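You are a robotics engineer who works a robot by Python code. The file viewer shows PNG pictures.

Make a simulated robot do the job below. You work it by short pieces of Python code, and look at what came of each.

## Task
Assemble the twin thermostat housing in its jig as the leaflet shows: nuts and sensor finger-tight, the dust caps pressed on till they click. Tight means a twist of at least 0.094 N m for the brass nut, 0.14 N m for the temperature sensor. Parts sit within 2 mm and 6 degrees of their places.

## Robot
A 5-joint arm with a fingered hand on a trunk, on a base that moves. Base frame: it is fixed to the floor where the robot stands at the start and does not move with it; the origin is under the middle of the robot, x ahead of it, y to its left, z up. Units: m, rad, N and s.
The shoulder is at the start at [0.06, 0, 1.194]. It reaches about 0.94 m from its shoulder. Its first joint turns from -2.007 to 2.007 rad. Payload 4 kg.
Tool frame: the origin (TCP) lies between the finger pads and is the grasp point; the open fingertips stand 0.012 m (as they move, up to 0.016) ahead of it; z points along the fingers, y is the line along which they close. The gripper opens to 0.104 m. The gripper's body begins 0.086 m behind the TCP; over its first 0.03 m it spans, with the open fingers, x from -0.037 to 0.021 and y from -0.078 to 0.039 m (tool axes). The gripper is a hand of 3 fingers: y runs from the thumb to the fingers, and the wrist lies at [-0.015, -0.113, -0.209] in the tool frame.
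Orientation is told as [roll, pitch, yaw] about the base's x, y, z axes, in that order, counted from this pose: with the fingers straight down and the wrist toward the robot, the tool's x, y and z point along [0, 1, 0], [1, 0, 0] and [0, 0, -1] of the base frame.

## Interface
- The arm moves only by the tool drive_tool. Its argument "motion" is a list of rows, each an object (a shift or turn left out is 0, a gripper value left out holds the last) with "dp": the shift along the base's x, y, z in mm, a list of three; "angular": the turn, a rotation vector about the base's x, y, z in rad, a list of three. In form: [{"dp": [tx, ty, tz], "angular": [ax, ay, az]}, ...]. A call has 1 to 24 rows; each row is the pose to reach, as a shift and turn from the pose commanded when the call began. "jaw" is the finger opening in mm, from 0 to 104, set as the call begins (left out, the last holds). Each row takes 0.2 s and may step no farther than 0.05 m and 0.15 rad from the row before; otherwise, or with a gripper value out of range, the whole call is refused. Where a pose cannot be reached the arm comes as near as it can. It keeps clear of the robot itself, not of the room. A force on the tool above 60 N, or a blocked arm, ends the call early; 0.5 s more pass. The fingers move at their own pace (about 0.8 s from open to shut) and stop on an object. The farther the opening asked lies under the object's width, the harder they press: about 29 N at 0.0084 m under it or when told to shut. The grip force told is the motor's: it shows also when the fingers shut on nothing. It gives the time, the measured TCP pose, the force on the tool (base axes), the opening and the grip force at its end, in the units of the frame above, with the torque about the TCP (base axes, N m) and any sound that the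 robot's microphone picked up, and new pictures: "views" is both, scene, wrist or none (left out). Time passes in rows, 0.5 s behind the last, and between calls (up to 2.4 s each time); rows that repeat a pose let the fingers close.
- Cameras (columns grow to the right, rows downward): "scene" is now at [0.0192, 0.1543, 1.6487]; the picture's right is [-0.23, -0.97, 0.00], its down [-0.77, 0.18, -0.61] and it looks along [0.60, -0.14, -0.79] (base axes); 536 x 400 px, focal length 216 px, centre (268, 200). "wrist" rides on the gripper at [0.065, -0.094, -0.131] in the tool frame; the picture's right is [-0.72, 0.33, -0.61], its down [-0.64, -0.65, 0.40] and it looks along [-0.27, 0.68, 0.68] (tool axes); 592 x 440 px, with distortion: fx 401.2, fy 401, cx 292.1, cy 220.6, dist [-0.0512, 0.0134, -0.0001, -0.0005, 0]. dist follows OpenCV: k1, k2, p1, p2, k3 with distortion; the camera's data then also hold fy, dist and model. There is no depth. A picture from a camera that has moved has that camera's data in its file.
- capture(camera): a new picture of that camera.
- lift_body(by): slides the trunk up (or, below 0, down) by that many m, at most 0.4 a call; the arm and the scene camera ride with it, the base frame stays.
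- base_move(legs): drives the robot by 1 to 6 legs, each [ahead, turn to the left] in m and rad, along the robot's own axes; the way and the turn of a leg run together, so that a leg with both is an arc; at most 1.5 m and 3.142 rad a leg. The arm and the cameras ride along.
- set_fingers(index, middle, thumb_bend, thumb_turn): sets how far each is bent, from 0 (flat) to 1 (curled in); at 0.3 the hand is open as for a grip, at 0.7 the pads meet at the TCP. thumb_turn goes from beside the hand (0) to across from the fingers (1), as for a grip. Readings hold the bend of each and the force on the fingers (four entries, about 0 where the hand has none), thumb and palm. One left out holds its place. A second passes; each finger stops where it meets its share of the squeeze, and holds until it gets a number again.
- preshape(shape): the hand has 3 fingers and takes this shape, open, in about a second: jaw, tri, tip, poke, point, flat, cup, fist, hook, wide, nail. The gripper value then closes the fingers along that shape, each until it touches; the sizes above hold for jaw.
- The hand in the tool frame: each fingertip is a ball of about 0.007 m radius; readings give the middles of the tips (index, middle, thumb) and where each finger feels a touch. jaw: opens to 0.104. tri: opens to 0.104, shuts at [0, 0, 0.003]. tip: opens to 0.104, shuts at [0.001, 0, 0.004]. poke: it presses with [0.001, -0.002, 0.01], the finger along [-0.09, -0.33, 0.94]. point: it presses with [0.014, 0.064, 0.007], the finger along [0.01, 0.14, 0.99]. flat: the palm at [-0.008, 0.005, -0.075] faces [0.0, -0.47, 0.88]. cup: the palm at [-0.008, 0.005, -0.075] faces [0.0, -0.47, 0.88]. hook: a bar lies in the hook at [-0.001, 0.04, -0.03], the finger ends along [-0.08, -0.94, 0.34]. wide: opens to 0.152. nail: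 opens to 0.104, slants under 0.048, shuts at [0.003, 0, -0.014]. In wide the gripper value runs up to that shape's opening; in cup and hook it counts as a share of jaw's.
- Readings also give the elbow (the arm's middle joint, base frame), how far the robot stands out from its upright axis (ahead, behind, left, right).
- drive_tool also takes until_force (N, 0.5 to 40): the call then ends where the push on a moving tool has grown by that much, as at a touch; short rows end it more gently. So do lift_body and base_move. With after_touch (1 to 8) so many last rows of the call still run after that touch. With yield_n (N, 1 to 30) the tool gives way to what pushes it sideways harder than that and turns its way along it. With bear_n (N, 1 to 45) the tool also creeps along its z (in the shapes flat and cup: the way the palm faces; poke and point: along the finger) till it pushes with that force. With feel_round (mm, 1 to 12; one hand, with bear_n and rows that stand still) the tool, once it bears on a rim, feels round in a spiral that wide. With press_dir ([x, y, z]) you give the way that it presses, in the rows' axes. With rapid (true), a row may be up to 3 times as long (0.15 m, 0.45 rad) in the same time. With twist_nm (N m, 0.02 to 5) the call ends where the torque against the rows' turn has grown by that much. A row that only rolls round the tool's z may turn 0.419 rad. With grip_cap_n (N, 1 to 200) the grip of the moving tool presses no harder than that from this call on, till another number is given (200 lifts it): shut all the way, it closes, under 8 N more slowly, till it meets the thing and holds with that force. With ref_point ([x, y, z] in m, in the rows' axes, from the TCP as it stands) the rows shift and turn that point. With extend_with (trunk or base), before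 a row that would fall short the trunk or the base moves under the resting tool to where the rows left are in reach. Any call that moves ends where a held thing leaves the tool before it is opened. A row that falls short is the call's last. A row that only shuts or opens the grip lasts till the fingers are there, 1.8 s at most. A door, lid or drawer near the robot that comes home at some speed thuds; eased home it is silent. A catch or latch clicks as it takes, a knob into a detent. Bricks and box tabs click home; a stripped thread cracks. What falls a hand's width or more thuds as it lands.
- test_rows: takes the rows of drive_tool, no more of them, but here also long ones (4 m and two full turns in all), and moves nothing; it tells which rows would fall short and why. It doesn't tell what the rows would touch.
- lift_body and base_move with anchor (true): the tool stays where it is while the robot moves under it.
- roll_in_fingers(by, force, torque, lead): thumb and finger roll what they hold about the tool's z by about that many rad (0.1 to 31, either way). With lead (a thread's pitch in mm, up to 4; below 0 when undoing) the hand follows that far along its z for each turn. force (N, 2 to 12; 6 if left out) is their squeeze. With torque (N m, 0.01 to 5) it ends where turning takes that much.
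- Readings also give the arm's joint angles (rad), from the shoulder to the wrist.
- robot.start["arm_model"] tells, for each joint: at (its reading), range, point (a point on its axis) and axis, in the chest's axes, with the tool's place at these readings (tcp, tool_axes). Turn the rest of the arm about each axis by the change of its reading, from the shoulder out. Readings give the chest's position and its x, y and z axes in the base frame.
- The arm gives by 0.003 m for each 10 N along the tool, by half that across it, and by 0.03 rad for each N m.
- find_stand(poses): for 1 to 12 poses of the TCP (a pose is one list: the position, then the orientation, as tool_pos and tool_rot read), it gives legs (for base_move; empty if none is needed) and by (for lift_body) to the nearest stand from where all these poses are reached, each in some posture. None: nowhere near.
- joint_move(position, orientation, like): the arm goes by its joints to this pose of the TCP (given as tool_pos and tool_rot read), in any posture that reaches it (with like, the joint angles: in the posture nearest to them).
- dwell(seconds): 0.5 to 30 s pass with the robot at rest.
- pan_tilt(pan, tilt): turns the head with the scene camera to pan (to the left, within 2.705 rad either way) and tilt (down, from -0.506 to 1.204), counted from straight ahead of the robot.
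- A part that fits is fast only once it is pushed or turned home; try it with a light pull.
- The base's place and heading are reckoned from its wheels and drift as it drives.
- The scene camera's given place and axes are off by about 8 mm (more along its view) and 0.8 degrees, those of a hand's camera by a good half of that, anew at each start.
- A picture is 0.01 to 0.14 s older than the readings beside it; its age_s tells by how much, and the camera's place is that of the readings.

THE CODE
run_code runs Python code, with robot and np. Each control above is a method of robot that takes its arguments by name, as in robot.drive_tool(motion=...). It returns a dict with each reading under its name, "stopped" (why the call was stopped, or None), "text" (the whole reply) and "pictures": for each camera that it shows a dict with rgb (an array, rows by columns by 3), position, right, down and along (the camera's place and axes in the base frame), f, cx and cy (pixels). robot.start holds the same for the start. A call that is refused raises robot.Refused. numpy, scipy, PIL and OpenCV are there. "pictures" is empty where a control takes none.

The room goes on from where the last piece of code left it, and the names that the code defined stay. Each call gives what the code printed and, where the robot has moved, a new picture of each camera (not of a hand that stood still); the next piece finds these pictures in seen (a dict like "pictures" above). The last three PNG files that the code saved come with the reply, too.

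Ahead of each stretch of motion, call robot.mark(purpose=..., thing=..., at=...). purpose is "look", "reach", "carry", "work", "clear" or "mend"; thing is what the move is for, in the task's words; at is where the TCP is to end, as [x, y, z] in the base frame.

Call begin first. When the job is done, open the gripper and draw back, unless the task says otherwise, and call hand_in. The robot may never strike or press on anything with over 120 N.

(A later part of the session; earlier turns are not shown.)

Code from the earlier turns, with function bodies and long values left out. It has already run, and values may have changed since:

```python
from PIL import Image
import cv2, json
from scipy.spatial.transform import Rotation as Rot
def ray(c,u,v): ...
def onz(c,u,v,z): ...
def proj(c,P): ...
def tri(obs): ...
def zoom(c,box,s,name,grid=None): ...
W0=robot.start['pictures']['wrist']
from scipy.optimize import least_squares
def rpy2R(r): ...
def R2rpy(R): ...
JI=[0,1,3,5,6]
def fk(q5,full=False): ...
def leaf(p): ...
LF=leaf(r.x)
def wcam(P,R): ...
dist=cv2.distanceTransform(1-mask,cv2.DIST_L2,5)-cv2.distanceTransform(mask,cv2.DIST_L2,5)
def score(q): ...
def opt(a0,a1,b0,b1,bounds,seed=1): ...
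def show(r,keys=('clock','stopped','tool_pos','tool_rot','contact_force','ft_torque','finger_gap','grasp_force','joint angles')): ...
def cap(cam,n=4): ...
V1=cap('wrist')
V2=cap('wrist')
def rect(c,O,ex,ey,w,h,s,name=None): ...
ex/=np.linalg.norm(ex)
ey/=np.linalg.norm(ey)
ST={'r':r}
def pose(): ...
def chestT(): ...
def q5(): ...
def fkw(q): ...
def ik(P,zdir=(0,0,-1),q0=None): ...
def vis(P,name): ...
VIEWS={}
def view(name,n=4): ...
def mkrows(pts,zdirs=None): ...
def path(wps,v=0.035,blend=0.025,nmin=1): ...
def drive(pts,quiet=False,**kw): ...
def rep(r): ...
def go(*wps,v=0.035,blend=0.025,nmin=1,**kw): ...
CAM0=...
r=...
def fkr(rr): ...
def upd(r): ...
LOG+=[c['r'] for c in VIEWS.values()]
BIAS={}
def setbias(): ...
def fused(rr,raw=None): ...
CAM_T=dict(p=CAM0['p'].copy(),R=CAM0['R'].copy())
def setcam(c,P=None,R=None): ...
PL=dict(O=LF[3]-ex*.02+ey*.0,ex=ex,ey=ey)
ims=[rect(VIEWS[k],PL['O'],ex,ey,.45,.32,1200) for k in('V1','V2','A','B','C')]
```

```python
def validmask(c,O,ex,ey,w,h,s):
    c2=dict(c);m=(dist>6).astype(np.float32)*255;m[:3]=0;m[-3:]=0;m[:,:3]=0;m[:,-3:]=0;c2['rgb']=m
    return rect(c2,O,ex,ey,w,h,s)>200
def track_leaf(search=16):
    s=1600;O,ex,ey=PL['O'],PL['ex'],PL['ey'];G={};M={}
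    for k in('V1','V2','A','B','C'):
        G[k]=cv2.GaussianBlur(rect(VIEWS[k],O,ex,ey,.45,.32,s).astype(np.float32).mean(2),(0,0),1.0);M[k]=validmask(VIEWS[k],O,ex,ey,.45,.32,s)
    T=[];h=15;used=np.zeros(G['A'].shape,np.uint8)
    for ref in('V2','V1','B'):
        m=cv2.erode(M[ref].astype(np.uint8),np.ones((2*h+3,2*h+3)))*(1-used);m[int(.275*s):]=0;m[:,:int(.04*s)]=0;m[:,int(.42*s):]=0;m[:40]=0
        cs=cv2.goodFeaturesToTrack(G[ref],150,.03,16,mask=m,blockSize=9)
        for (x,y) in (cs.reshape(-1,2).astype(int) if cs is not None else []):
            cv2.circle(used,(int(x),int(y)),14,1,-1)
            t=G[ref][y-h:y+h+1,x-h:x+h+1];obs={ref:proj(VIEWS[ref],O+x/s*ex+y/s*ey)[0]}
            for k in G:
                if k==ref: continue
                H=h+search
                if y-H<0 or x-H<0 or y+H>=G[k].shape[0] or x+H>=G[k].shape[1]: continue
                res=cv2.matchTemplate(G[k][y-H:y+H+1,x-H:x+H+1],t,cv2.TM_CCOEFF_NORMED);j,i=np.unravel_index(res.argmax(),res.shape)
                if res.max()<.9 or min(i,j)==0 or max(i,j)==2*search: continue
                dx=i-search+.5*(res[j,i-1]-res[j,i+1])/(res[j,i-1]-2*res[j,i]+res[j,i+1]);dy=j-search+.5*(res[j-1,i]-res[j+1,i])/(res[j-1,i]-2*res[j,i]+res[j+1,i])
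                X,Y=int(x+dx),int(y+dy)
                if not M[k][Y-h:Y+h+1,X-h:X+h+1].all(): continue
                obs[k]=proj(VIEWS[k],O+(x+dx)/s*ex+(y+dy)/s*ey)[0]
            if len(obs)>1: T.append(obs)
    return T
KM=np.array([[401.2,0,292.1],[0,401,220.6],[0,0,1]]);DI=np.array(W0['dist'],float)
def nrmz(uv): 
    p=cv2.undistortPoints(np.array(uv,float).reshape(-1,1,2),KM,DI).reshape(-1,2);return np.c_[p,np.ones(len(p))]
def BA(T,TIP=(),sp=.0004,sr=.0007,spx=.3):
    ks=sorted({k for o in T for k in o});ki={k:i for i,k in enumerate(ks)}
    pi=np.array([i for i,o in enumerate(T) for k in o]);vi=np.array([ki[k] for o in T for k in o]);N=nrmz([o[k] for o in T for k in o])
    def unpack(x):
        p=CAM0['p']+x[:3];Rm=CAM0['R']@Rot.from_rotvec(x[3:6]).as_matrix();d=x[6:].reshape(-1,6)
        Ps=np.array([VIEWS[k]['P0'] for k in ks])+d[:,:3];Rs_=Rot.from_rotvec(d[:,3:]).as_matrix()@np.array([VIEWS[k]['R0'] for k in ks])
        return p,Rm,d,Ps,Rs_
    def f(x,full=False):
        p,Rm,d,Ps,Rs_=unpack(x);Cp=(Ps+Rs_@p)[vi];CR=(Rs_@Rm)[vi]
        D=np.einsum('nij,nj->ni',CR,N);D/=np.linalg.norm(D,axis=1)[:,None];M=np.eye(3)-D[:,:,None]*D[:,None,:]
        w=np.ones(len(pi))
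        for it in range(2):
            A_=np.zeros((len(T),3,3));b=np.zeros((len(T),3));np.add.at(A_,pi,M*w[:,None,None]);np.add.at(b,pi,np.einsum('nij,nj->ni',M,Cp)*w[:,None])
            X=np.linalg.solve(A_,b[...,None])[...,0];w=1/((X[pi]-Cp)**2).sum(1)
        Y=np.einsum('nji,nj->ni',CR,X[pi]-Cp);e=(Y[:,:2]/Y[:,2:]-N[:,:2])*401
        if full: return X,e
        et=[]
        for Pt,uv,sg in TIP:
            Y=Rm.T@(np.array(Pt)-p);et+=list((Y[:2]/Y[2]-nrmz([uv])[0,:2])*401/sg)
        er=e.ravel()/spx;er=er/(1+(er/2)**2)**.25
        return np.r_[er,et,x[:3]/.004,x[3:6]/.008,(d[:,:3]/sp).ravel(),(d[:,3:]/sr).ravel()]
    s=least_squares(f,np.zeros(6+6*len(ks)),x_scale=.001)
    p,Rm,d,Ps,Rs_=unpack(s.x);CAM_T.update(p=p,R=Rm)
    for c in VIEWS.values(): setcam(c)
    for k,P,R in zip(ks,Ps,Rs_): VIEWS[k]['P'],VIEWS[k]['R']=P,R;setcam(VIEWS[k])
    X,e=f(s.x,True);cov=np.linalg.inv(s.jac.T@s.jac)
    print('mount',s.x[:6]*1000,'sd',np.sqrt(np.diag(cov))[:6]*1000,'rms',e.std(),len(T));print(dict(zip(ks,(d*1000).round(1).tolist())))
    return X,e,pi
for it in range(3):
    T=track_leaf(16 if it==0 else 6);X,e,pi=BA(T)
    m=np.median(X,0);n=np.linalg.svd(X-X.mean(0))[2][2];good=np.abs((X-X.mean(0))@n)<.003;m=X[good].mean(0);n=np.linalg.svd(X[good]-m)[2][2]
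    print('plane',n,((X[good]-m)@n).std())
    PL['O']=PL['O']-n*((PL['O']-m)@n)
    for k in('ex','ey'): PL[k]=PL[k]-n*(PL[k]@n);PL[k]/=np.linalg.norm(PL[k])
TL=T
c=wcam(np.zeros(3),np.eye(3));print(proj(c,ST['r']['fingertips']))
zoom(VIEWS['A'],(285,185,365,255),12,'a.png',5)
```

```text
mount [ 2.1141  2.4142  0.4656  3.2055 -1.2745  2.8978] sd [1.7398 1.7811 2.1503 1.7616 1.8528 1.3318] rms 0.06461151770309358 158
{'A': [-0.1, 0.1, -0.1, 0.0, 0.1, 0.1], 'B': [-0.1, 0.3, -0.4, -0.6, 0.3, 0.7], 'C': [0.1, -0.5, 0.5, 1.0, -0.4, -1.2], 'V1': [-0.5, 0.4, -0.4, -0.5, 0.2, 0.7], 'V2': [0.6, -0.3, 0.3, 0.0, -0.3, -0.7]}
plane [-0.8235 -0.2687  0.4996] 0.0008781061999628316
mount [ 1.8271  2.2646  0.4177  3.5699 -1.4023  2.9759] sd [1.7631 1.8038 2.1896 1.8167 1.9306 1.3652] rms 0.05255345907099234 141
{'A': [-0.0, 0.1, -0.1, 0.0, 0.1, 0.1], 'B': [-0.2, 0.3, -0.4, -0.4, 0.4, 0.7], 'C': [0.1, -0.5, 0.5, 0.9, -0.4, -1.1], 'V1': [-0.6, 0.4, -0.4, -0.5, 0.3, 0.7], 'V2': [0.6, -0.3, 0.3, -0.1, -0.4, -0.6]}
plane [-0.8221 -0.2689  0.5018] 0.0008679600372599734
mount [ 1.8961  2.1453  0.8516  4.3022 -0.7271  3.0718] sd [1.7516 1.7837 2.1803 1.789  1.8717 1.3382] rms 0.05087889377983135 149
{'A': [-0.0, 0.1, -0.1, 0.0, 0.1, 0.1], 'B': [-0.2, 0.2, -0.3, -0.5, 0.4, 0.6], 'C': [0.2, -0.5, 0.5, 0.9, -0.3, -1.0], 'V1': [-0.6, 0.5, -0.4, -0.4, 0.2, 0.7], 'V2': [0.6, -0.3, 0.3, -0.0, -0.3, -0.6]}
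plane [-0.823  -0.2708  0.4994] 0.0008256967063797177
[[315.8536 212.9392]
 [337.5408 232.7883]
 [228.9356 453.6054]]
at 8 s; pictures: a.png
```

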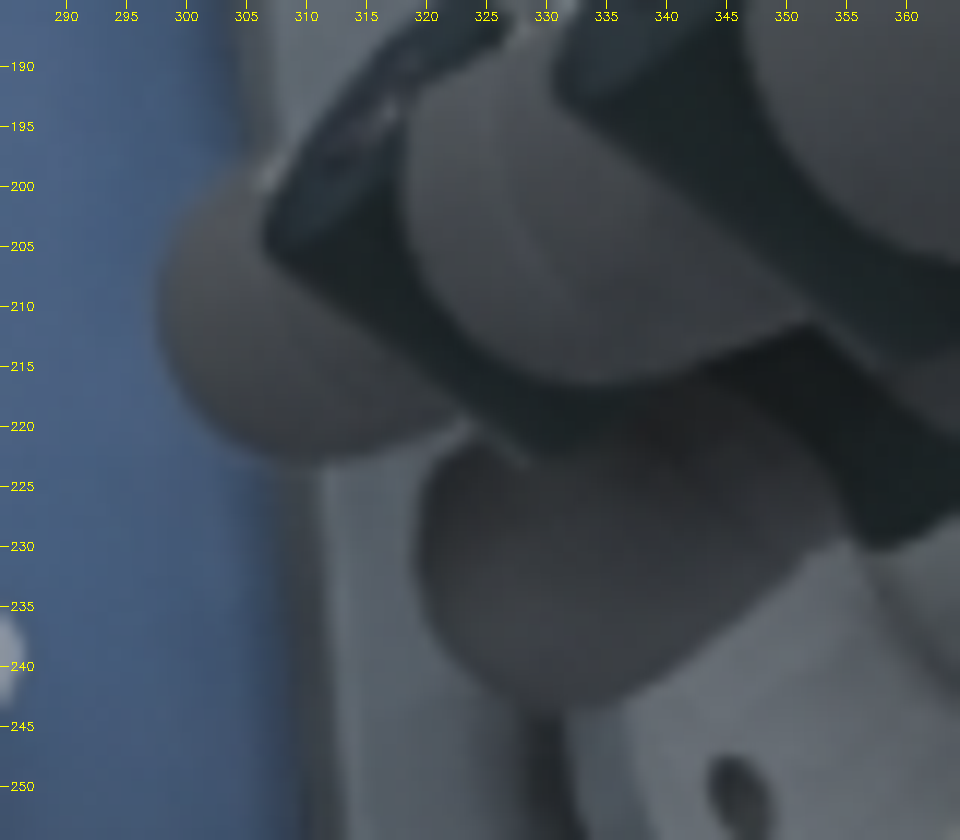

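```python
from scipy.ndimage import map_coordinates, gaussian_filter1d
def samp(c,uv):
    return np.stack([map_coordinates(c['rgb'][...,k].astype(float),[uv[...,1],uv[...,0]],order=1,mode='nearest') for k in range(3)],-1)
def edges(c,C,r,w=.0015,ang=(0,360),n=72,sign=0,ch=None,thr=3):
    th=np.radians(np.linspace(ang[0],ang[1],n,endpoint=False));rs=r+np.linspace(-w,w,41)
    P=np.array(C)+rs[None,:,None]*np.stack([np.cos(th),np.sin(th),0*th],1)[:,None,:]
    uv=proj(c,P.reshape(-1,3)).reshape(n,41,2);I=samp(c,uv)
    if ch is not None: I=I@np.array(ch,float)[:,None]
    step=np.linalg.norm(uv[:,1]-uv[:,0],axis=1)
    g=gaussian_filter1d(I,max(1,.6/step.mean()),axis=1,order=1,mode='nearest')/step[:,None,None]
    g=np.linalg.norm(g,axis=2) if sign==0 else sign*g.mean(2)
    out=[]
    for i in range(n):
        j=g[i].argmax()
        if 1<j<39 and g[i,j]>thr and 1<uv[i,j,0]<590 and 1<uv[i,j,1]<438:
            d=.5*(g[i,j-1]-g[i,j+1])/(g[i,j-1]-2*g[i,j]+g[i,j+1]);out.append(uv[i,j]+d*(uv[i,j+1]-uv[i,j]))
    return np.array(out).reshape(-1,2)
def onzs(c,uv,z):
    D=nrmz(uv)@np.array([c['right'],c['down'],c['along']]);return c['position']+D*((z-c['position'][2])/D[:,2:])
def circ(c,C,r,fixr=False,w=.0015,iters=3,**kw):
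    C=np.array(C,float)
    for it in range(iters):
        E=edges(c,C,r,w=w if it==0 else max(w*.6,.0007),**kw);Q=onzs(c,E,C[2])[:,:2]
        s=least_squares(lambda p:(np.linalg.norm(Q-p[:2],axis=1)-(r if fixr else p[2]))*1000,[C[0],C[1],r],loss='cauchy',f_scale=.12)
        C[:2]=s.x[:2];r=r if fixr else s.x[2]
    return C,r,float(np.median(np.abs(s.fun))),E
def over(c,items,box,s,name=None,pts=()):
    x0,y0,x1,y1=box
    a=np.array(Image.fromarray(np.clip(c['rgb'],0,255).astype(np.uint8)).crop(box).resize((int((x1-x0)*s),int((y1-y0)*s)),Image.BICUBIC))
    th=np.linspace(0,2*np.pi,49)[:-1]
    for it in items:
        C,r=it[:2];col=it[2] if len(it)>2 else (0,255,0)
        uv=proj(c,np.array(C)+r*np.stack([np.cos(th),np.sin(th),0*th],1))
        for u,v in (uv-[x0,y0]+.5)*s: cv2.circle(a,(int(u),int(v)),1,col,-1)
    for p in pts: cv2.drawMarker(a,tuple(int(t) for t in (np.array(p)-[x0,y0]+.5)*s),(255,0,255),0,8,1)
    if name: Image.fromarray(a).save(name)
    return a
def px(x,y,s,o=(0,0)): return (x/s-.5+o[0],y/s-.5+o[1])
man={'dowL':dict(A=px(72,649,2.5),B=px(655,785,3)),'studBL':dict(A=px(133,438,2.5),B=px(724,601,3)),'studFL':dict(A=px(54,749,2.5),B=px(676,872,3)),
'sens':dict(B=px(402,334,3),C=px(941,697,3)),'cu':dict(B=px(225,301,3),C=px(812,647,3)),'post':dict(B=px(213,559,3),C=px(788,865,3)),'peg':dict(B=px(94,812,3),C=px(693,1067,3)),'wash':dict(B=px(28,801,3),C=px(652,1051,3)),
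'dow1':dict(B=px(321,131,3),C=px(886,511,3)),'nut':dict(B=px(129,390,3),C=px(746,715,3)),'nut2':dict(B=px(45,171,3),C=px(706,528,3)),
'th1':dict(V1=px(68,267,3),C=px(639,188,3)),'th2':dict(V1=px(50,623,3),C=px(805,338,3))}
TIPS=[([0.0061,0.0579,0.0033],(310.3,210.0),1.),([-0.0108,0.059,0.0043],(332.0,230.5),1.)]
X,e,pi=BA(TL+list(man.values()),TIPS)
for i,k in enumerate(man): print(k,X[len(TL)+i],e[pi==len(TL)+i].ravel().round(2))
print(proj(wcam(np.zeros(3),np.eye(3)),ST['r']['fingertips']))
```

```text
mount [-0.4318  0.3542 -1.7     4.7766 -1.2328  2.0205] sd [0.4565 0.5467 0.6059 1.5075 1.5484 1.2007] rms 0.07680987540638246 162
{'A': [-0.4, -0.0, 0.1, 0.1, -0.3, 0.6], 'B': [0.1, 0.5, -0.5, -0.9, 0.2, 0.8], 'C': [0.2, -0.3, 0.5, 0.8, 0.1, -1.2], 'V1': [-0.7, 0.3, -0.5, -0.2, 0.2, 0.6], 'V2': [0.8, -0.5, 0.5, 0.2, -0.2, -0.9]}
dowL [ 0.6495 -0.0102  0.8955] [ 0.    0.01 -0.   -0.01]
studBL [0.697  0.0032 0.9153] [ 0.11  0.73  0.04 -0.7 ]
studFL [ 0.6203 -0.0192  0.9156] [ 0.01  0.07 -0.01 -0.07]
sens [0.7232 0.1121 0.8878] [-0.1   0.29  0.17 -0.26]
cu [0.7093 0.152  0.8688] [-0.08  0.26  0.13 -0.21]
post [0.6459 0.1072 0.8653] [-0.03  0.1   0.05 -0.09]
peg [0.5817 0.0878 0.8597] [ 0.1  -0.35 -0.14  0.34]
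wash [0.5764 0.0991 0.8588] [ 0.04 -0.13 -0.05  0.12]
dow1 [0.7768 0.1722 0.8765] [-0.13  0.39  0.21 -0.3 ]
nut [0.6702 0.1495 0.8659] [-0.05  0.16  0.08 -0.13]
nut2 [0.7091 0.2049 0.8652] [-0.09  0.3   0.14 -0.21]
th1 [0.7397 0.3029 0.9079] [-0.27  0.03  0.1  -0.29]
th2 [0.757  0.2342 0.9101] [-0.12  0.08 -0.   -0.16]
[[310.7483 210.1701]
 [332.3364 229.9129]
 [221.9387 444.9142]]
at 8 s; pictures: none, as the robot has not moved
```

```python
A,B,C=VIEWS['A'],VIEWS['B'],VIEWS['C']
def mcirc(cs,C0,r,w=.0015,kws=None,fixz=False):
    C0=np.array(C0,float)
    for it in range(3):
        Es=[edges(c,C0,r,w=w if it==0 else max(.0007,.6*w),**(kws[i] if kws else {})) for i,c in enumerate(cs)]
        def f(p): return np.concatenate([(np.linalg.norm(onzs(c,E,C0[2] if fixz else p[2])[:,:2]-p[:2],axis=1)-p[3])*1000 for c,E in zip(cs,Es) if len(E)])
        s=least_squares(f,[*C0,r],loss='cauchy',f_scale=.12,x_scale=.001);C0=np.array([s.x[0],s.x[1],C0[2] if fixz else s.x[2]]);r=s.x[3]
    return C0,round(r,5),round(float(np.median(np.abs(s.fun))),3)
zh=.8955
bL=mcirc([A,B],onz(A,102,260,zh),.019,.003);print('boreL',bL);zh=bL[0][2]
bR=mcirc([A],onz(A,226,282,zh),.019,.002,fixz=True);print('boreR',bR)
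dL=mcirc([A,B],onz(A,28.3,259,zh),.003,.001);print('dowL',dL)
dR=mcirc([A],onz(A,271,300,zh),.003,.001,fixz=True);print('dowR',dR)
its=[bL[:2],bR[:2],dL[:2],dR[:2]]
for dz in(.005,.007): its.append((bL[0]-[0,0,dz],.0145,(255,0,0) if dz<.006 else (255,255,0)))
over(A,its,(0,160,300,360),5,'a.png')
for k,(u,v) in dict(ring1=px(495,440,3),ring2=px(376,808,3)).items():
    print(k,circ(C,onz(C,u,v,.860),.018,w=.002,ch=(1,-1,0),sign=-1)[:3],circ(C,onz(C,u,v,.860),.014,w=.002,ch=(1,-1,0),sign=1)[:3])
zoom(C,(160,45,290,170),9,'b.png',10)
zoom(C,(80,225,250,375),8,'c.png',10)
```

```text
boreL (array([ 0.6703, -0.0485,  0.8875]), np.float64(0.01859), 0.097)
boreR (array([ 0.7004, -0.1388,  0.8875]), np.float64(0.01985), 0.266)
dowL (array([ 0.6546, -0.0096,  0.8824]), np.float64(0.00432), 0.039)
dowR (array([ 0.7036, -0.1858,  0.8875]), np.float64(0.00387), 0.043)
Traceback (most recent call last):
  File "code17", line 19, in <module>
    print(k,circ(C,onz(C,u,v,.860),.018,w=.002,ch=(1,-1,0),sign=-1)[:3],circ(C,onz(C,u,v,.860),.014,w=.002,ch=(1,-1,0),sign=1)[:3])
            ~~~~^^^^^^^^^^^^^^^^^^^^^^^^^^^^^^^^^^^^^^^^^^^^^^^^^^^
  File "code16", line 24, in circ
    E=edges(c,C,r,w=w if it==0 else max(w*.6,.0007),**kw);Q=onzs(c,E,C[2])[:,:2]
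                                                            ~~~~^^^^^^^^^^
  File "code16", line 20, in onzs
    D=nrmz(uv)@np.array([c['right'],c['down'],c['along']]);return c['position']+D*((z-c['position'][2])/D[:,2:])
      ~~~~^^^^
  File "code15", line 30, in nrmz
    p=cv2.undistortPoints(np.array(uv,float).reshape(-1,1,2),KM,DI).reshape(-1,2);return np.c_[p,np.ones(len(p))]
      ~~~~~~~~~~~~~~~~~~~^^^^^^^^^^^^^^^^^^^^^^^^^^^^^^^^^^^^^^^^^^
cv2.error: OpenCV(4.12.0) /io/opencv/modules/calib3d/src/undistort.dispatch.cpp:347: error: (-215:Assertion failed) CV_IS_MAT(_src) && CV_IS_MAT(_dst) && (_src->rows == 1 || _src->cols == 1) && (_dst->rows == 1 || _dst->cols == 1) && _src->cols + _src->rows - 1 == _dst->rows + _dst->cols - 1 && (CV_MAT_TYPE(_src->type) == CV_32FC2 || CV_MAT_TYPE(_src->type) == CV_64FC2) && (CV_MAT_TYPE(_dst->type) == CV_32FC2 || CV_MAT_TYPE(_dst->type) == CV_64FC2) in function 'cvUndistortPointsInternal'
at 8 s; pictures: a.png
```

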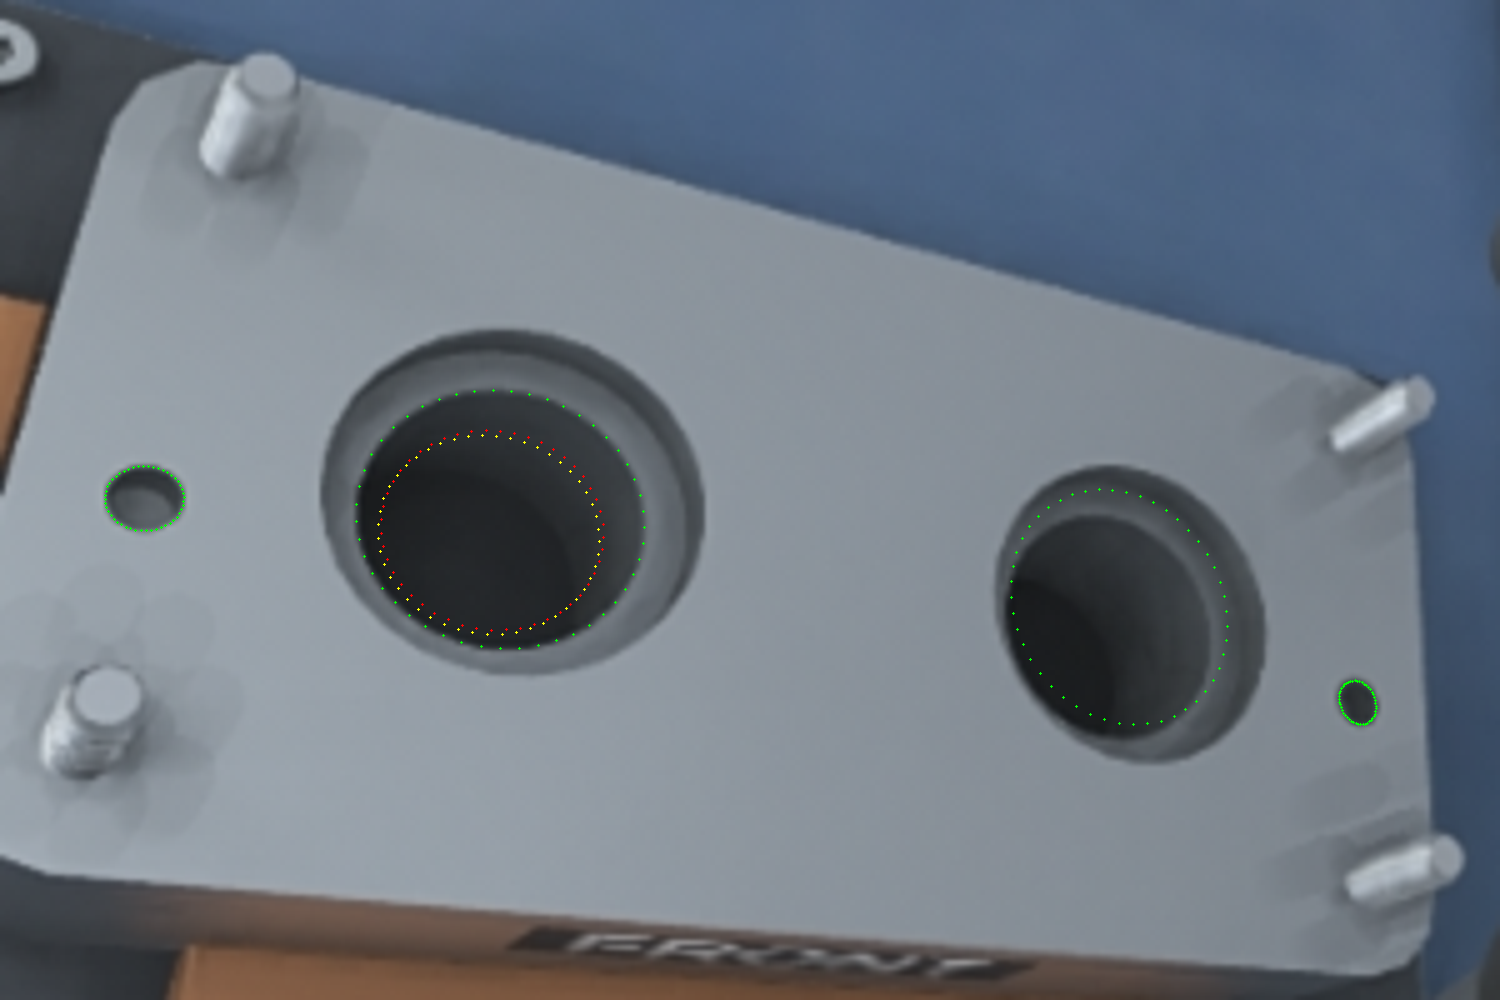

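```python
zh=.8955
bL=mcirc([A,B],onz(A,102,260,zh),.0237,.0015,kws=[dict(sign=1)]*2);print('boreL',bL)
dL=mcirc([A,B],onz(A,28.3,259,zh),.004,.001,kws=[dict(sign=1)]*2);print('dowL',dL);zh=(bL[0][2]+dL[0][2])/2
bR=mcirc([A],onz(A,226,282,zh),.0237,.0015,kws=[dict(sign=1)],fixz=True);print('boreR',bR)
dR=mcirc([A],onz(A,271,300,zh),.004,.001,kws=[dict(sign=1)],fixz=True);print('dowR',dR)
its=[bL[:2],bR[:2],dL[:2],dR[:2]]
for b in(bL,bR): its+=[(b[0]-[0,0,.007],.0183,(255,0,0)),(b[0]-[0,0,.007],b[1],(255,255,0))]
over(A,its,(0,160,300,360),5,'a.png')
for k,(u,v) in dict(ring1=px(495,440,3),ring2=px(376,808,3)).items():
    print(k,circ(C,onz(C,u,v,.861),.023,w=.002,ch=(1,-1,0),sign=-1)[:3],circ(C,onz(C,u,v,.861),.018,w=.002,ch=(1,-1,0),sign=1)[:3])
zoom(C,(160,45,290,170),9,'b.png',10)
zoom(C,(80,225,250,375),8,'c.png',10)
```

```text
boreL (array([ 0.6701, -0.0486,  0.8957]), np.float64(0.02431), 0.085)
dowL (array([ 0.6494, -0.0104,  0.8958]), np.float64(0.00412), 0.036)
boreR (array([ 0.696 , -0.1379,  0.8958]), np.float64(0.02428), 0.076)
dowR (array([ 0.699 , -0.181 ,  0.8958]), np.float64(0.00398), 0.035)
ring1 (array([0.6674, 0.2634, 0.861 ]), np.float64(0.02380748465741397), 0.0394737825634775) (array([0.6673, 0.2634, 0.861 ]), np.float64(0.0184784317325796), 0.04717010573570407)
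ring2 (array([0.5627, 0.1929, 0.861 ]), np.float64(0.023942783597219762), 0.07726998117183782) (array([0.5625, 0.1929, 0.861 ]), np.float64(0.018545087882118), 0.07771599516643614)
at 8 s; pictures: a.png, b.png, c.png
```

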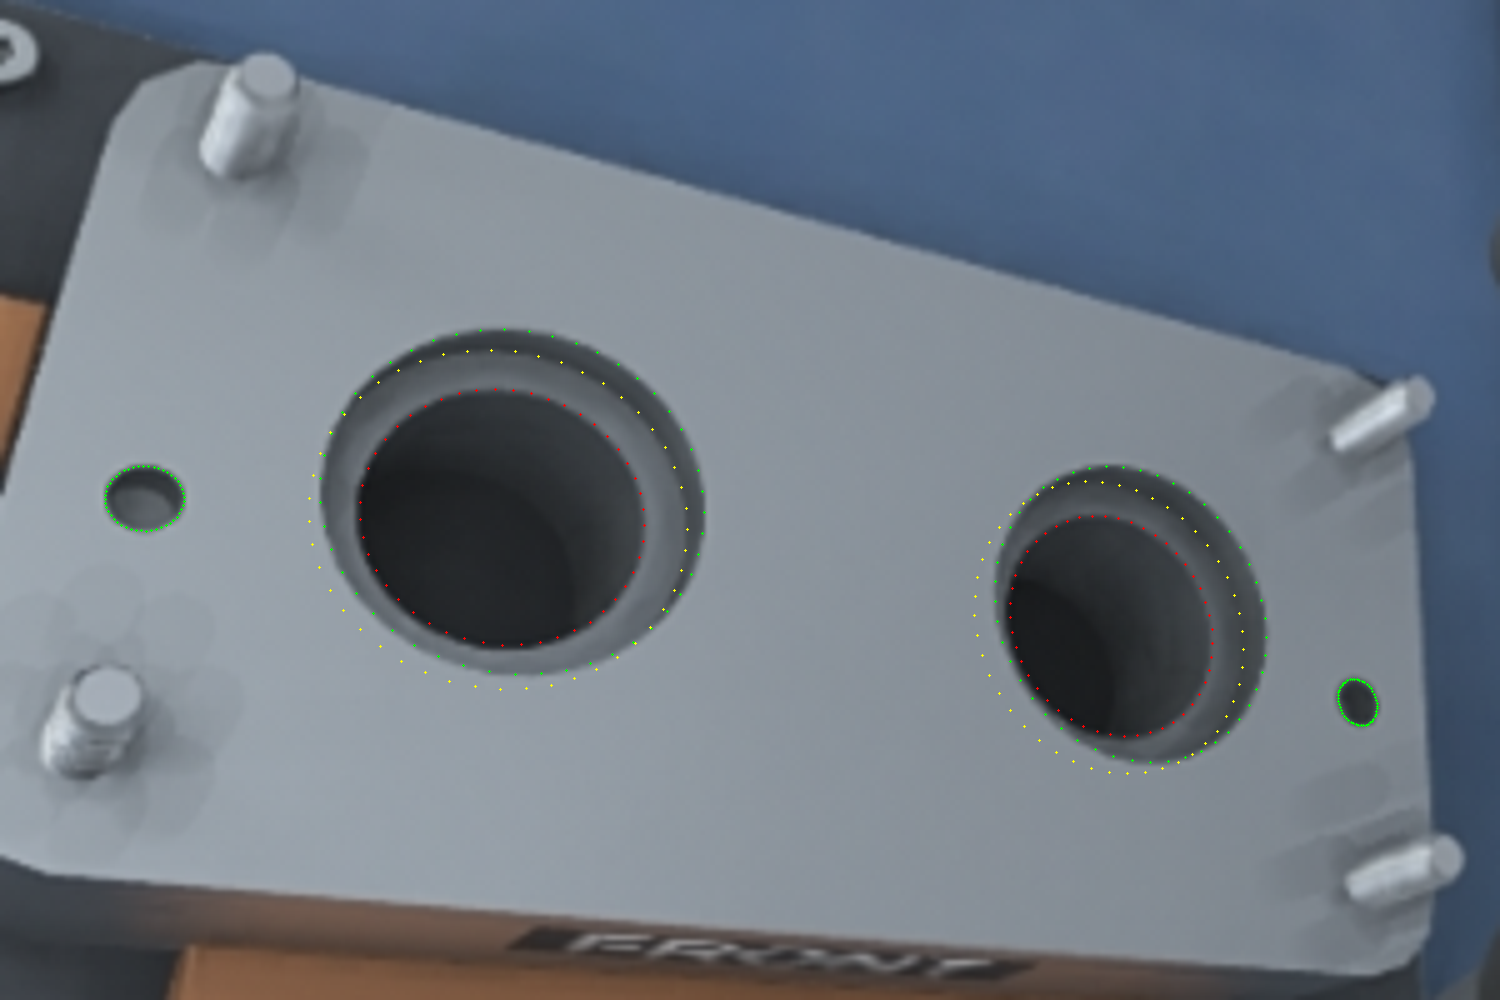

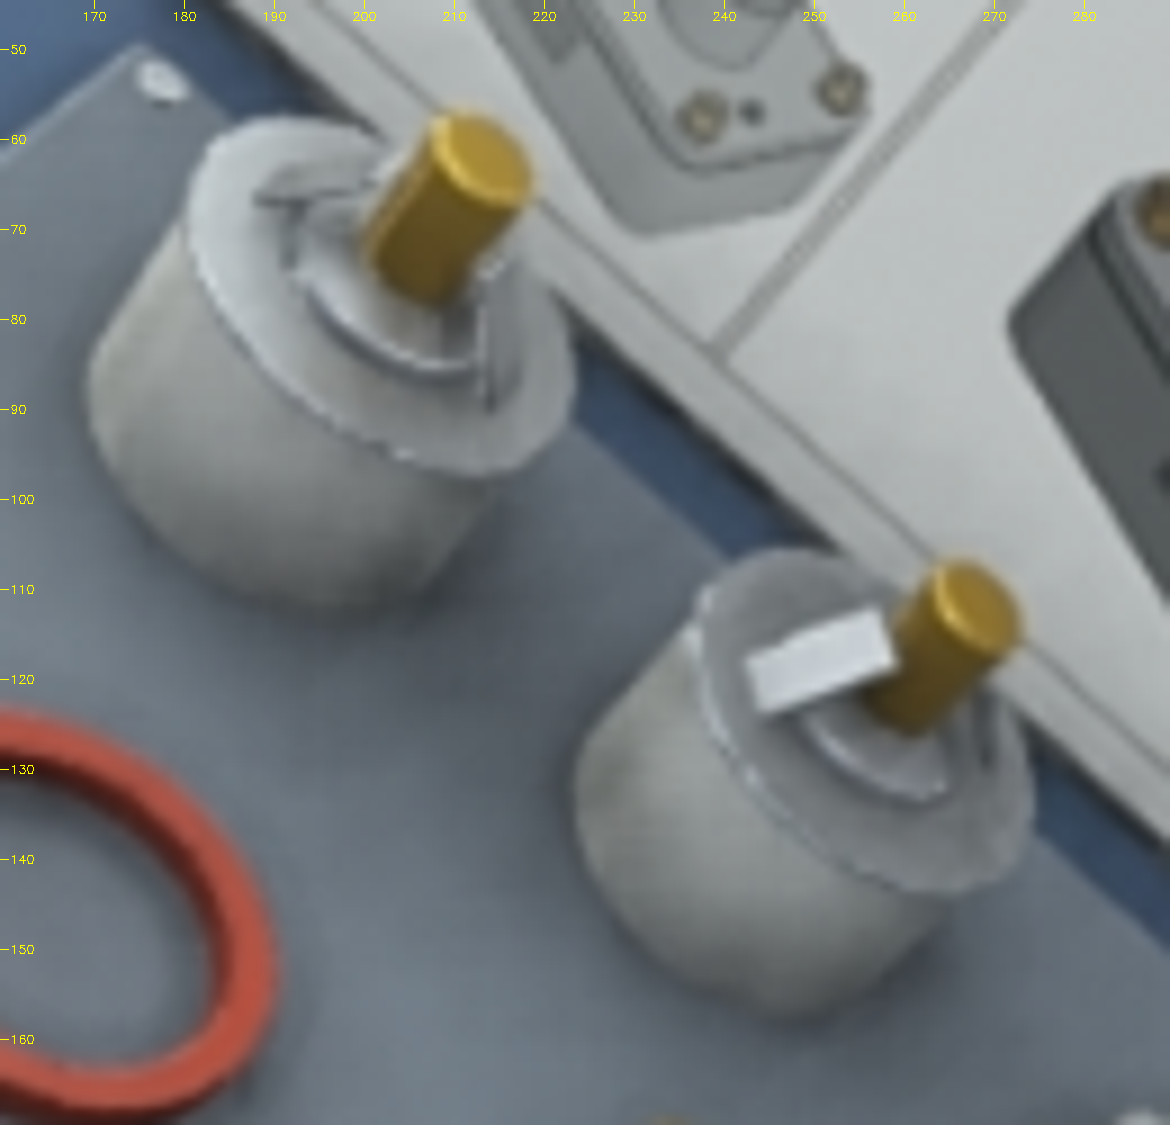

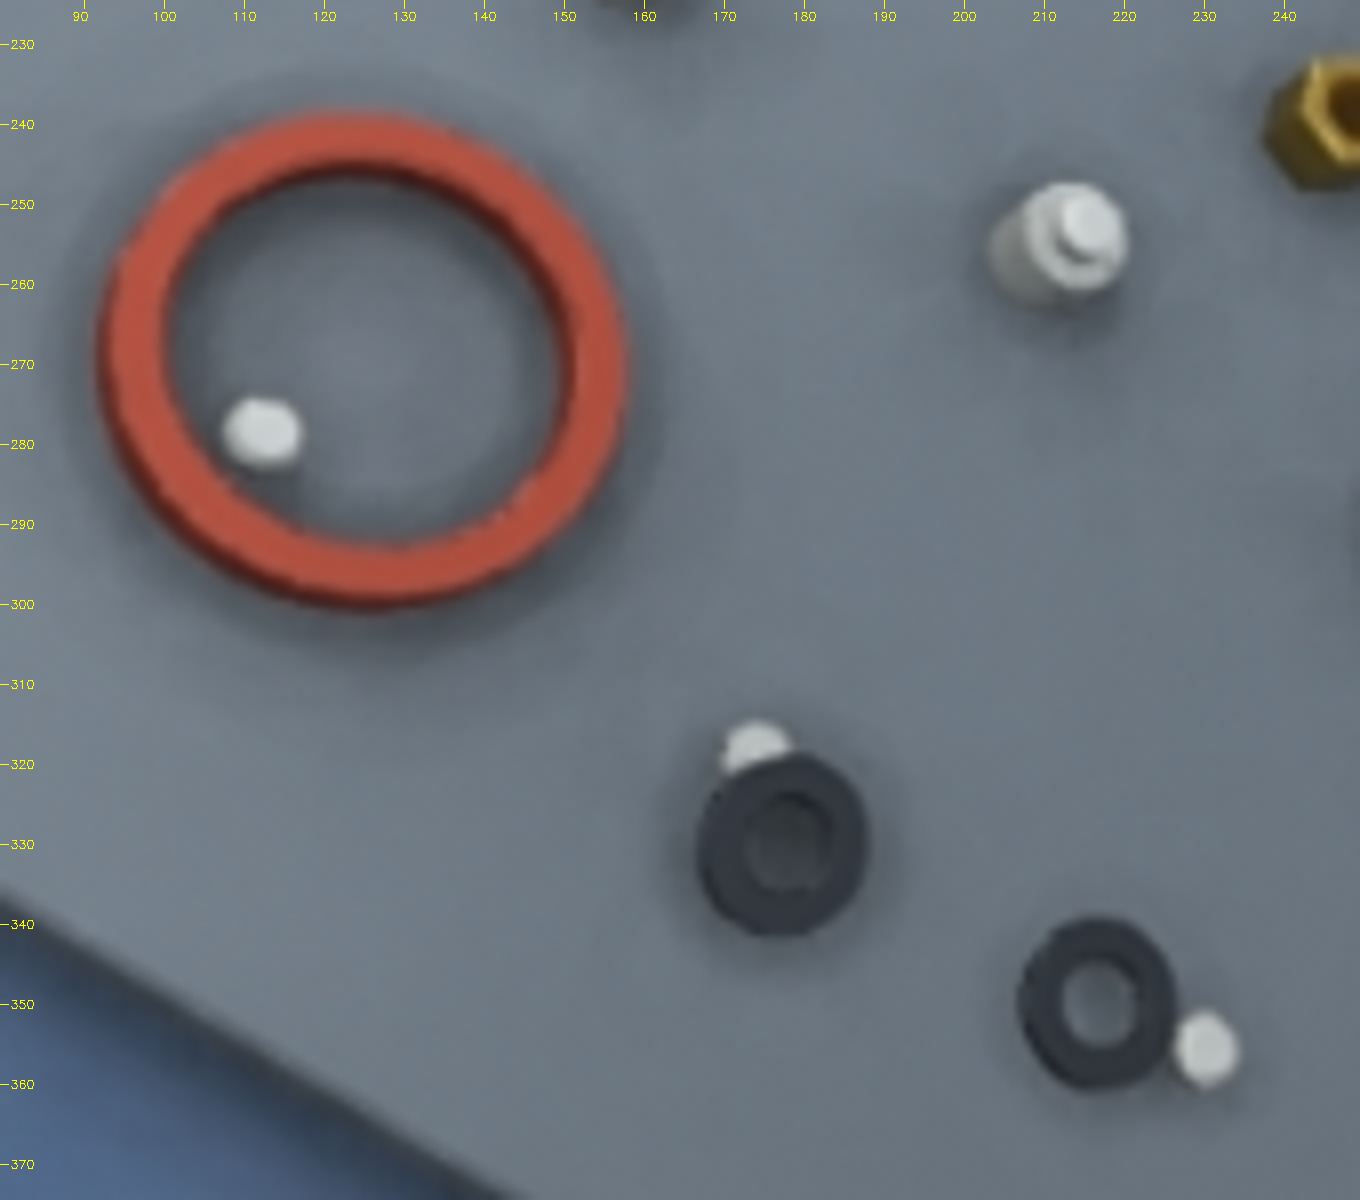

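```python
def pose():
    return fused(ST['r'])
def view(name,n=4):
    c=cap('wrist',n);c['raw']=(np.array(c['position']),np.array([c['right'],c['down'],c['along']]).T);c['r']=ST['r']
    c['P'],c['R']=fused(c['r'],c['raw']);c['P0'],c['R0']=c['P'],c['R'];setcam(c);VIEWS[name]=c;return c
def tool_for(X,off):
    # TCP position that puts the tool-frame point off at X (tool down)
    P=np.array(X,float)
    for i in range(2): q,R,e=ik(P);P=np.array(X)-R@np.array(off)
    return P
def zc(c,X,hw=70,s=7,items=(),name='a.png',pts=()):
    u,v=proj(c,X)[0];x0=int(np.clip(u-hw,0,592-2*hw));y0=int(np.clip(v-hw,0,440-2*hw));print('box',x0,y0,'s',s)
    return over(c,items,(x0,y0,x0+2*hw,y0+2*hw),s,name,pts)
H=dict(bL=bL[0],bR=bR[0],dL=dL[0],dR=dR[0])
th1=np.array([.7397,.3029,.909]);th2=np.array([.757,.2342,.909])
robot.mark(purpose='reach',thing='the first thermostat',at=[.7397,.3029,.908])
go(th1+[-.008,-.008,.055],jaw=30)
D=view('D');print(ST['r']['fingertips'])
zc(D,th1,110,5,[(th1,.0057),(th1-[0,0,.026],.023),(th2,.0057)],pts=proj(D,D['P']+np.array(ST['r']['fingertips'])@D['R'].T));
```

```text
t 10.4 P [0.7317, 0.294, 0.9627] rot [0.002, 0.005, 0.388] F [0.7, -0.2, -1.3] T [-0.03, -0.01, -0.04] gap 0.0292 g 0.1 joints allow a turn about the tool's z of: [0.0, 0.0]
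[[0.0059, 0.0223, 0.0037], [-0.0117, 0.0219, 0.0035], [0.0004, -0.0233, 0.0021]]
box 115 197 s 5
at 10 s; pictures: scene, wrist, a.png
```

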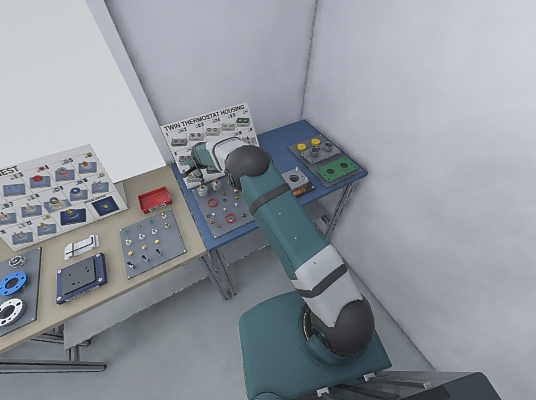

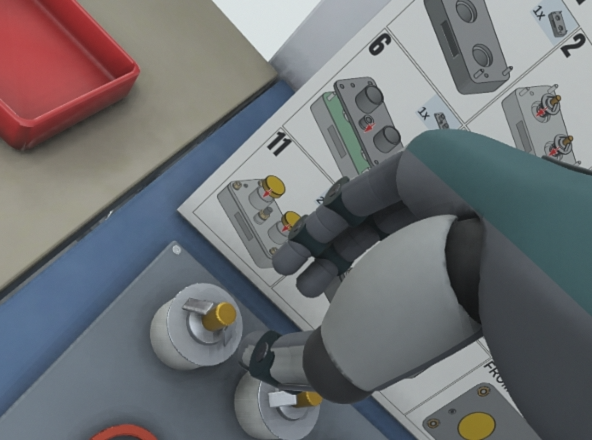

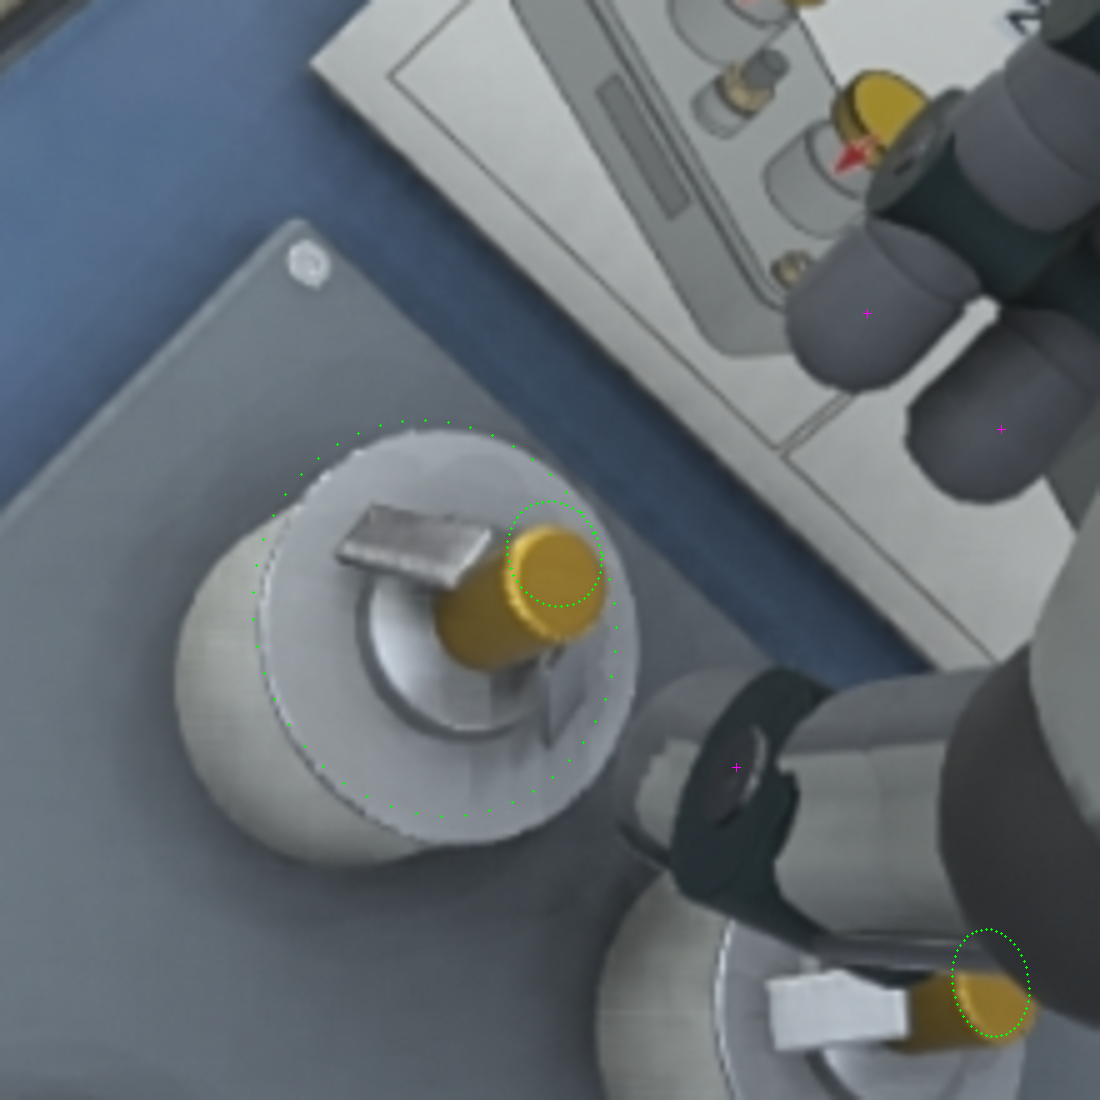

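```python
def track_leaf(keys,search=6):
    s=1600;O,ex,ey=PL['O'],PL['ex'],PL['ey'];G={};M={}
    for k in keys:
        G[k]=cv2.GaussianBlur(rect(VIEWS[k],O,ex,ey,.45,.32,s).astype(np.float32).mean(2),(0,0),1.0);M[k]=validmask(VIEWS[k],O,ex,ey,.45,.32,s)
    T=[];h=15;used=np.zeros(G['V1'].shape,np.uint8)
    for ref in('V2','V1','B'):
        m=cv2.erode(M[ref].astype(np.uint8),np.ones((2*h+3,2*h+3)))*(1-used);m[int(.275*s):]=0;m[:,:int(.03*s)]=0;m[:,int(.42*s):]=0;m[:40]=0
        cs=cv2.goodFeaturesToTrack(G[ref],150,.03,16,mask=m,blockSize=9)
        for (x,y) in (cs.reshape(-1,2).astype(int) if cs is not None else []):
            cv2.circle(used,(int(x),int(y)),14,1,-1)
            t=G[ref][y-h:y+h+1,x-h:x+h+1];obs={ref:proj(VIEWS[ref],O+x/s*ex+y/s*ey)[0]}
            for k in G:
                if k==ref: continue
                H=h+search
                if y-H<0 or x-H<0 or y+H>=G[k].shape[0] or x+H>=G[k].shape[1]: continue
                res=cv2.matchTemplate(G[k][y-H:y+H+1,x-H:x+H+1],t,cv2.TM_CCOEFF_NORMED);j,i=np.unravel_index(res.argmax(),res.shape)
                if res.max()<.9 or min(i,j)==0 or max(i,j)==2*search: continue
                dx=i-search+.5*(res[j,i-1]-res[j,i+1])/(res[j,i-1]-2*res[j,i]+res[j,i+1]);dy=j-search+.5*(res[j-1,i]-res[j+1,i])/(res[j-1,i]-2*res[j,i]+res[j+1,i])
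                X,Y=int(x+dx),int(y+dy)
                if not M[k][Y-h:Y+h+1,X-h:X+h+1].all(): continue
                obs[k]=proj(VIEWS[k],O+(x+dx)/s*ex+(y+dy)/s*ey)[0]
            if len(obs)>1: T.append(obs)
    return T
def refit_plane(X):
    n=np.linalg.svd(X-X.mean(0))[2][2];good=np.abs((X-X.mean(0))@n)<.003;m=X[good].mean(0);n=np.linalg.svd(X[good]-m)[2][2]
    PL['O']=PL['O']-n*((PL['O']-m)@n)
    for k in('ex','ey'): PL[k]=PL[k]-n*(PL[k]@n);PL[k]/=np.linalg.norm(PL[k])
refit_plane(X[:len(TL)])
TL=track_leaf(['V1','V2','A','B','C','D'],10);print(sum('D' in o for o in TL))
o=(115,197)
man['th1']=dict(C=px(482,160,9,(160,45)),D=px(556,583,5,o));man['th2']=dict(C=px(974,610,9,(160,45)),D=px(996,988,5,o))
man['scr']=dict(C=px(162,80,9,(160,45)),D=px(309,264,5,o))
TIPS+=[([0.0059,0.0223,0.0037],px(861,318,5,o),1.2),([-0.0117,0.0219,0.0035],px(982,428,5,o),1.2)]
X,e,pi=BA(TL+list(man.values()),TIPS)
for i,k in enumerate(man): print(k,X[len(TL)+i],e[pi==len(TL)+i].ravel().round(2))
PT=dict(zip(man,X[len(TL):]))
print(proj(wcam(np.zeros(3),np.eye(3)),[t[0] for t in TIPS])-[t[1] for t in TIPS])
th1=PT['th1'];th2=PT['th2']
f1=mcirc([C,D],th1-[0,0,.025],.0235,.0015);print(f1)
a=zc(D,th1,70,5,[(th1,.0057),f1[:2]],None);b=zc(C,th1,70,5,[(th1,.0057),f1[:2],(th2,.0057),(th2+f1[0]-th1,f1[1])],None)
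Image.fromarray(np.hstack([a,b])).save('a.png')
```

```text
34
mount [-0.1987  0.5847 -3.2647  0.6212 -2.9739  0.677 ] sd [0.357  0.4548 0.4627 1.2192 1.411  1.0366] rms 0.08096868299892354 182
{'A': [-0.5, -0.1, -0.0, 0.1, -0.2, 0.7], 'B': [0.1, 0.5, -0.4, -0.8, 0.1, 0.8], 'C': [0.4, -0.7, 0.6, 1.6, -0.1, -2.1], 'D': [-0.2, 0.4, 0.1, -1.2, -0.3, 1.0], 'V1': [-0.3, 0.0, -0.8, -0.2, 0.5, 0.1], 'V2': [0.5, -0.2, 0.5, 0.5, -0.1, -0.5]}
dowL [ 0.6483 -0.0103  0.8967] [ 0.01  0.04 -0.   -0.04]
studBL [0.6958 0.0031 0.9162] [ 0.11  0.77  0.04 -0.74]
studFL [ 0.6193 -0.0192  0.9169] [ 0.02  0.1  -0.01 -0.1 ]
sens [0.7204 0.1114 0.8902] [-0.11  0.31  0.17 -0.27]
cu [0.7066 0.1511 0.8714] [-0.09  0.26  0.13 -0.21]
post [0.6437 0.1067 0.8681] [-0.04  0.13  0.06 -0.12]
peg [0.58   0.0875 0.8626] [ 0.09 -0.31 -0.12  0.3 ]
wash [0.5747 0.0987 0.8618] [ 0.03 -0.09 -0.04  0.08]
dow1 [0.7735 0.171  0.8789] [-0.13  0.38  0.2  -0.29]
nut [0.6679 0.1487 0.8686] [-0.05  0.17  0.08 -0.14]
nut2 [0.7065 0.2036 0.8678] [-0.09  0.3   0.13 -0.21]
th1 [0.7372 0.3004 0.9101] [-0.03 -0.    0.02  0.  ]
th2 [0.7569 0.2331 0.9098] [-0.07  0.01  0.05 -0.  ]
scr [0.7636 0.3492 0.859 ] [-0.03 -0.01  0.02  0.  ]
[[-0.558   0.3511]
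 [-0.7444 -0.5116]
 [ 0.1045 -0.8084]
 [ 2.5004  0.1825]]
(array([0.7386, 0.3003, 0.8856]), np.float64(0.02378), 0.171)
box 155 243 s 5
box 143 0 s 5
at 10 s; pictures: a.png
```

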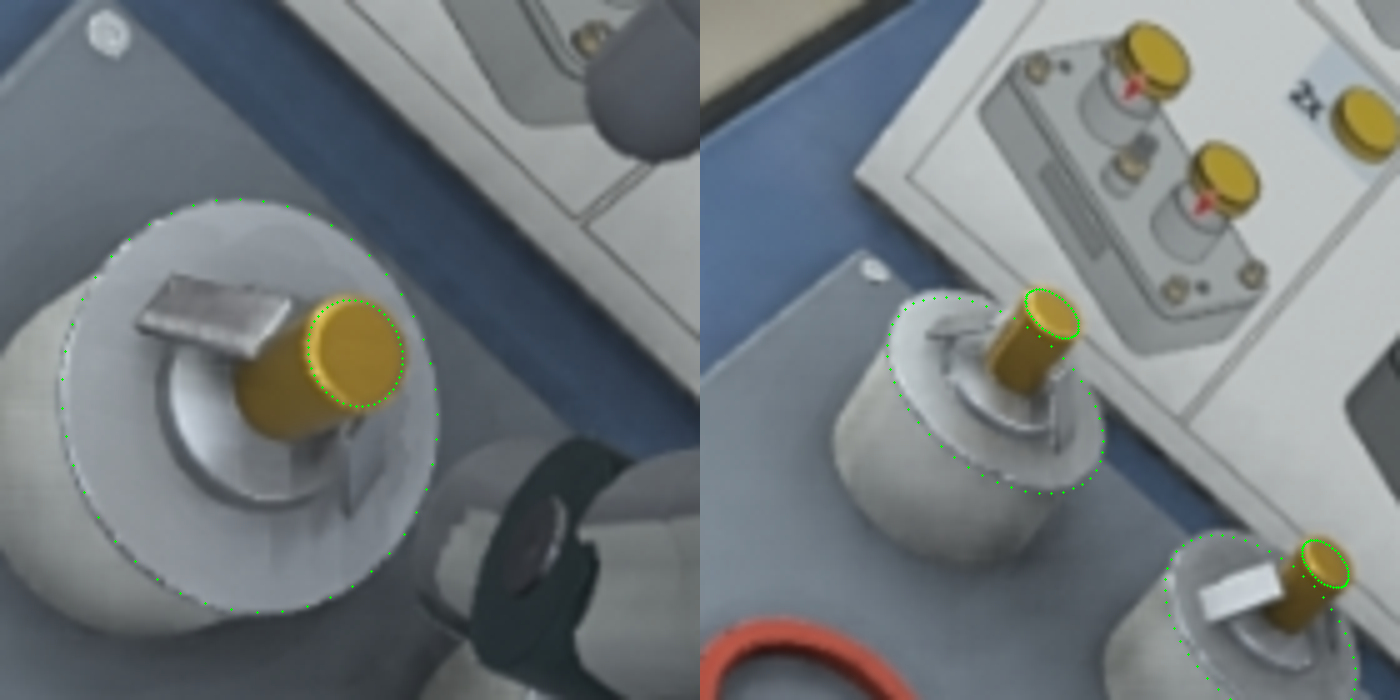

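```python
th1=np.array([.7376,.3004,.910])
Pg=tool_for(th1,[-.002,.001,-.002]);print(Pg)
go(Pg+[0,0,.025],Pg,v=.02,blend=.012)
E=view('E');print(ST['r']['fingertips'],ST['r']['finger forces'])
zc(E,th1,80,7,[(th1,.0057),(th1-[0,0,.0235],.0236)],pts=proj(E,E['P']+np.array(ST['r']['fingertips'])@E['R'].T));
print(E['R'].T@(th1-E['P']))
```

```text
[0.7359 0.3019 0.908 ]
t 11.8 P [0.7371, 0.3031, 0.9079] rot [0.002, 0.003, 0.399] F [-0.3, -0.2, 0.4] T [0.0, 0.03, 0.0] gap 0.0292 g 0.0 joints allow a turn about the tool's z of: [0.0, 0.0]
[[0.0059, 0.0223, 0.0037], [-0.0117, 0.0219, 0.0035], [0.0004, -0.0233, 0.0021]] [0.0, 0.1, 0.0, 0.0, 0.0, 0.1]
box 210 225 s 7
[-0.0024 -0.0008 -0.002 ]
at 12 s; pictures: scene, wrist, a.png
```

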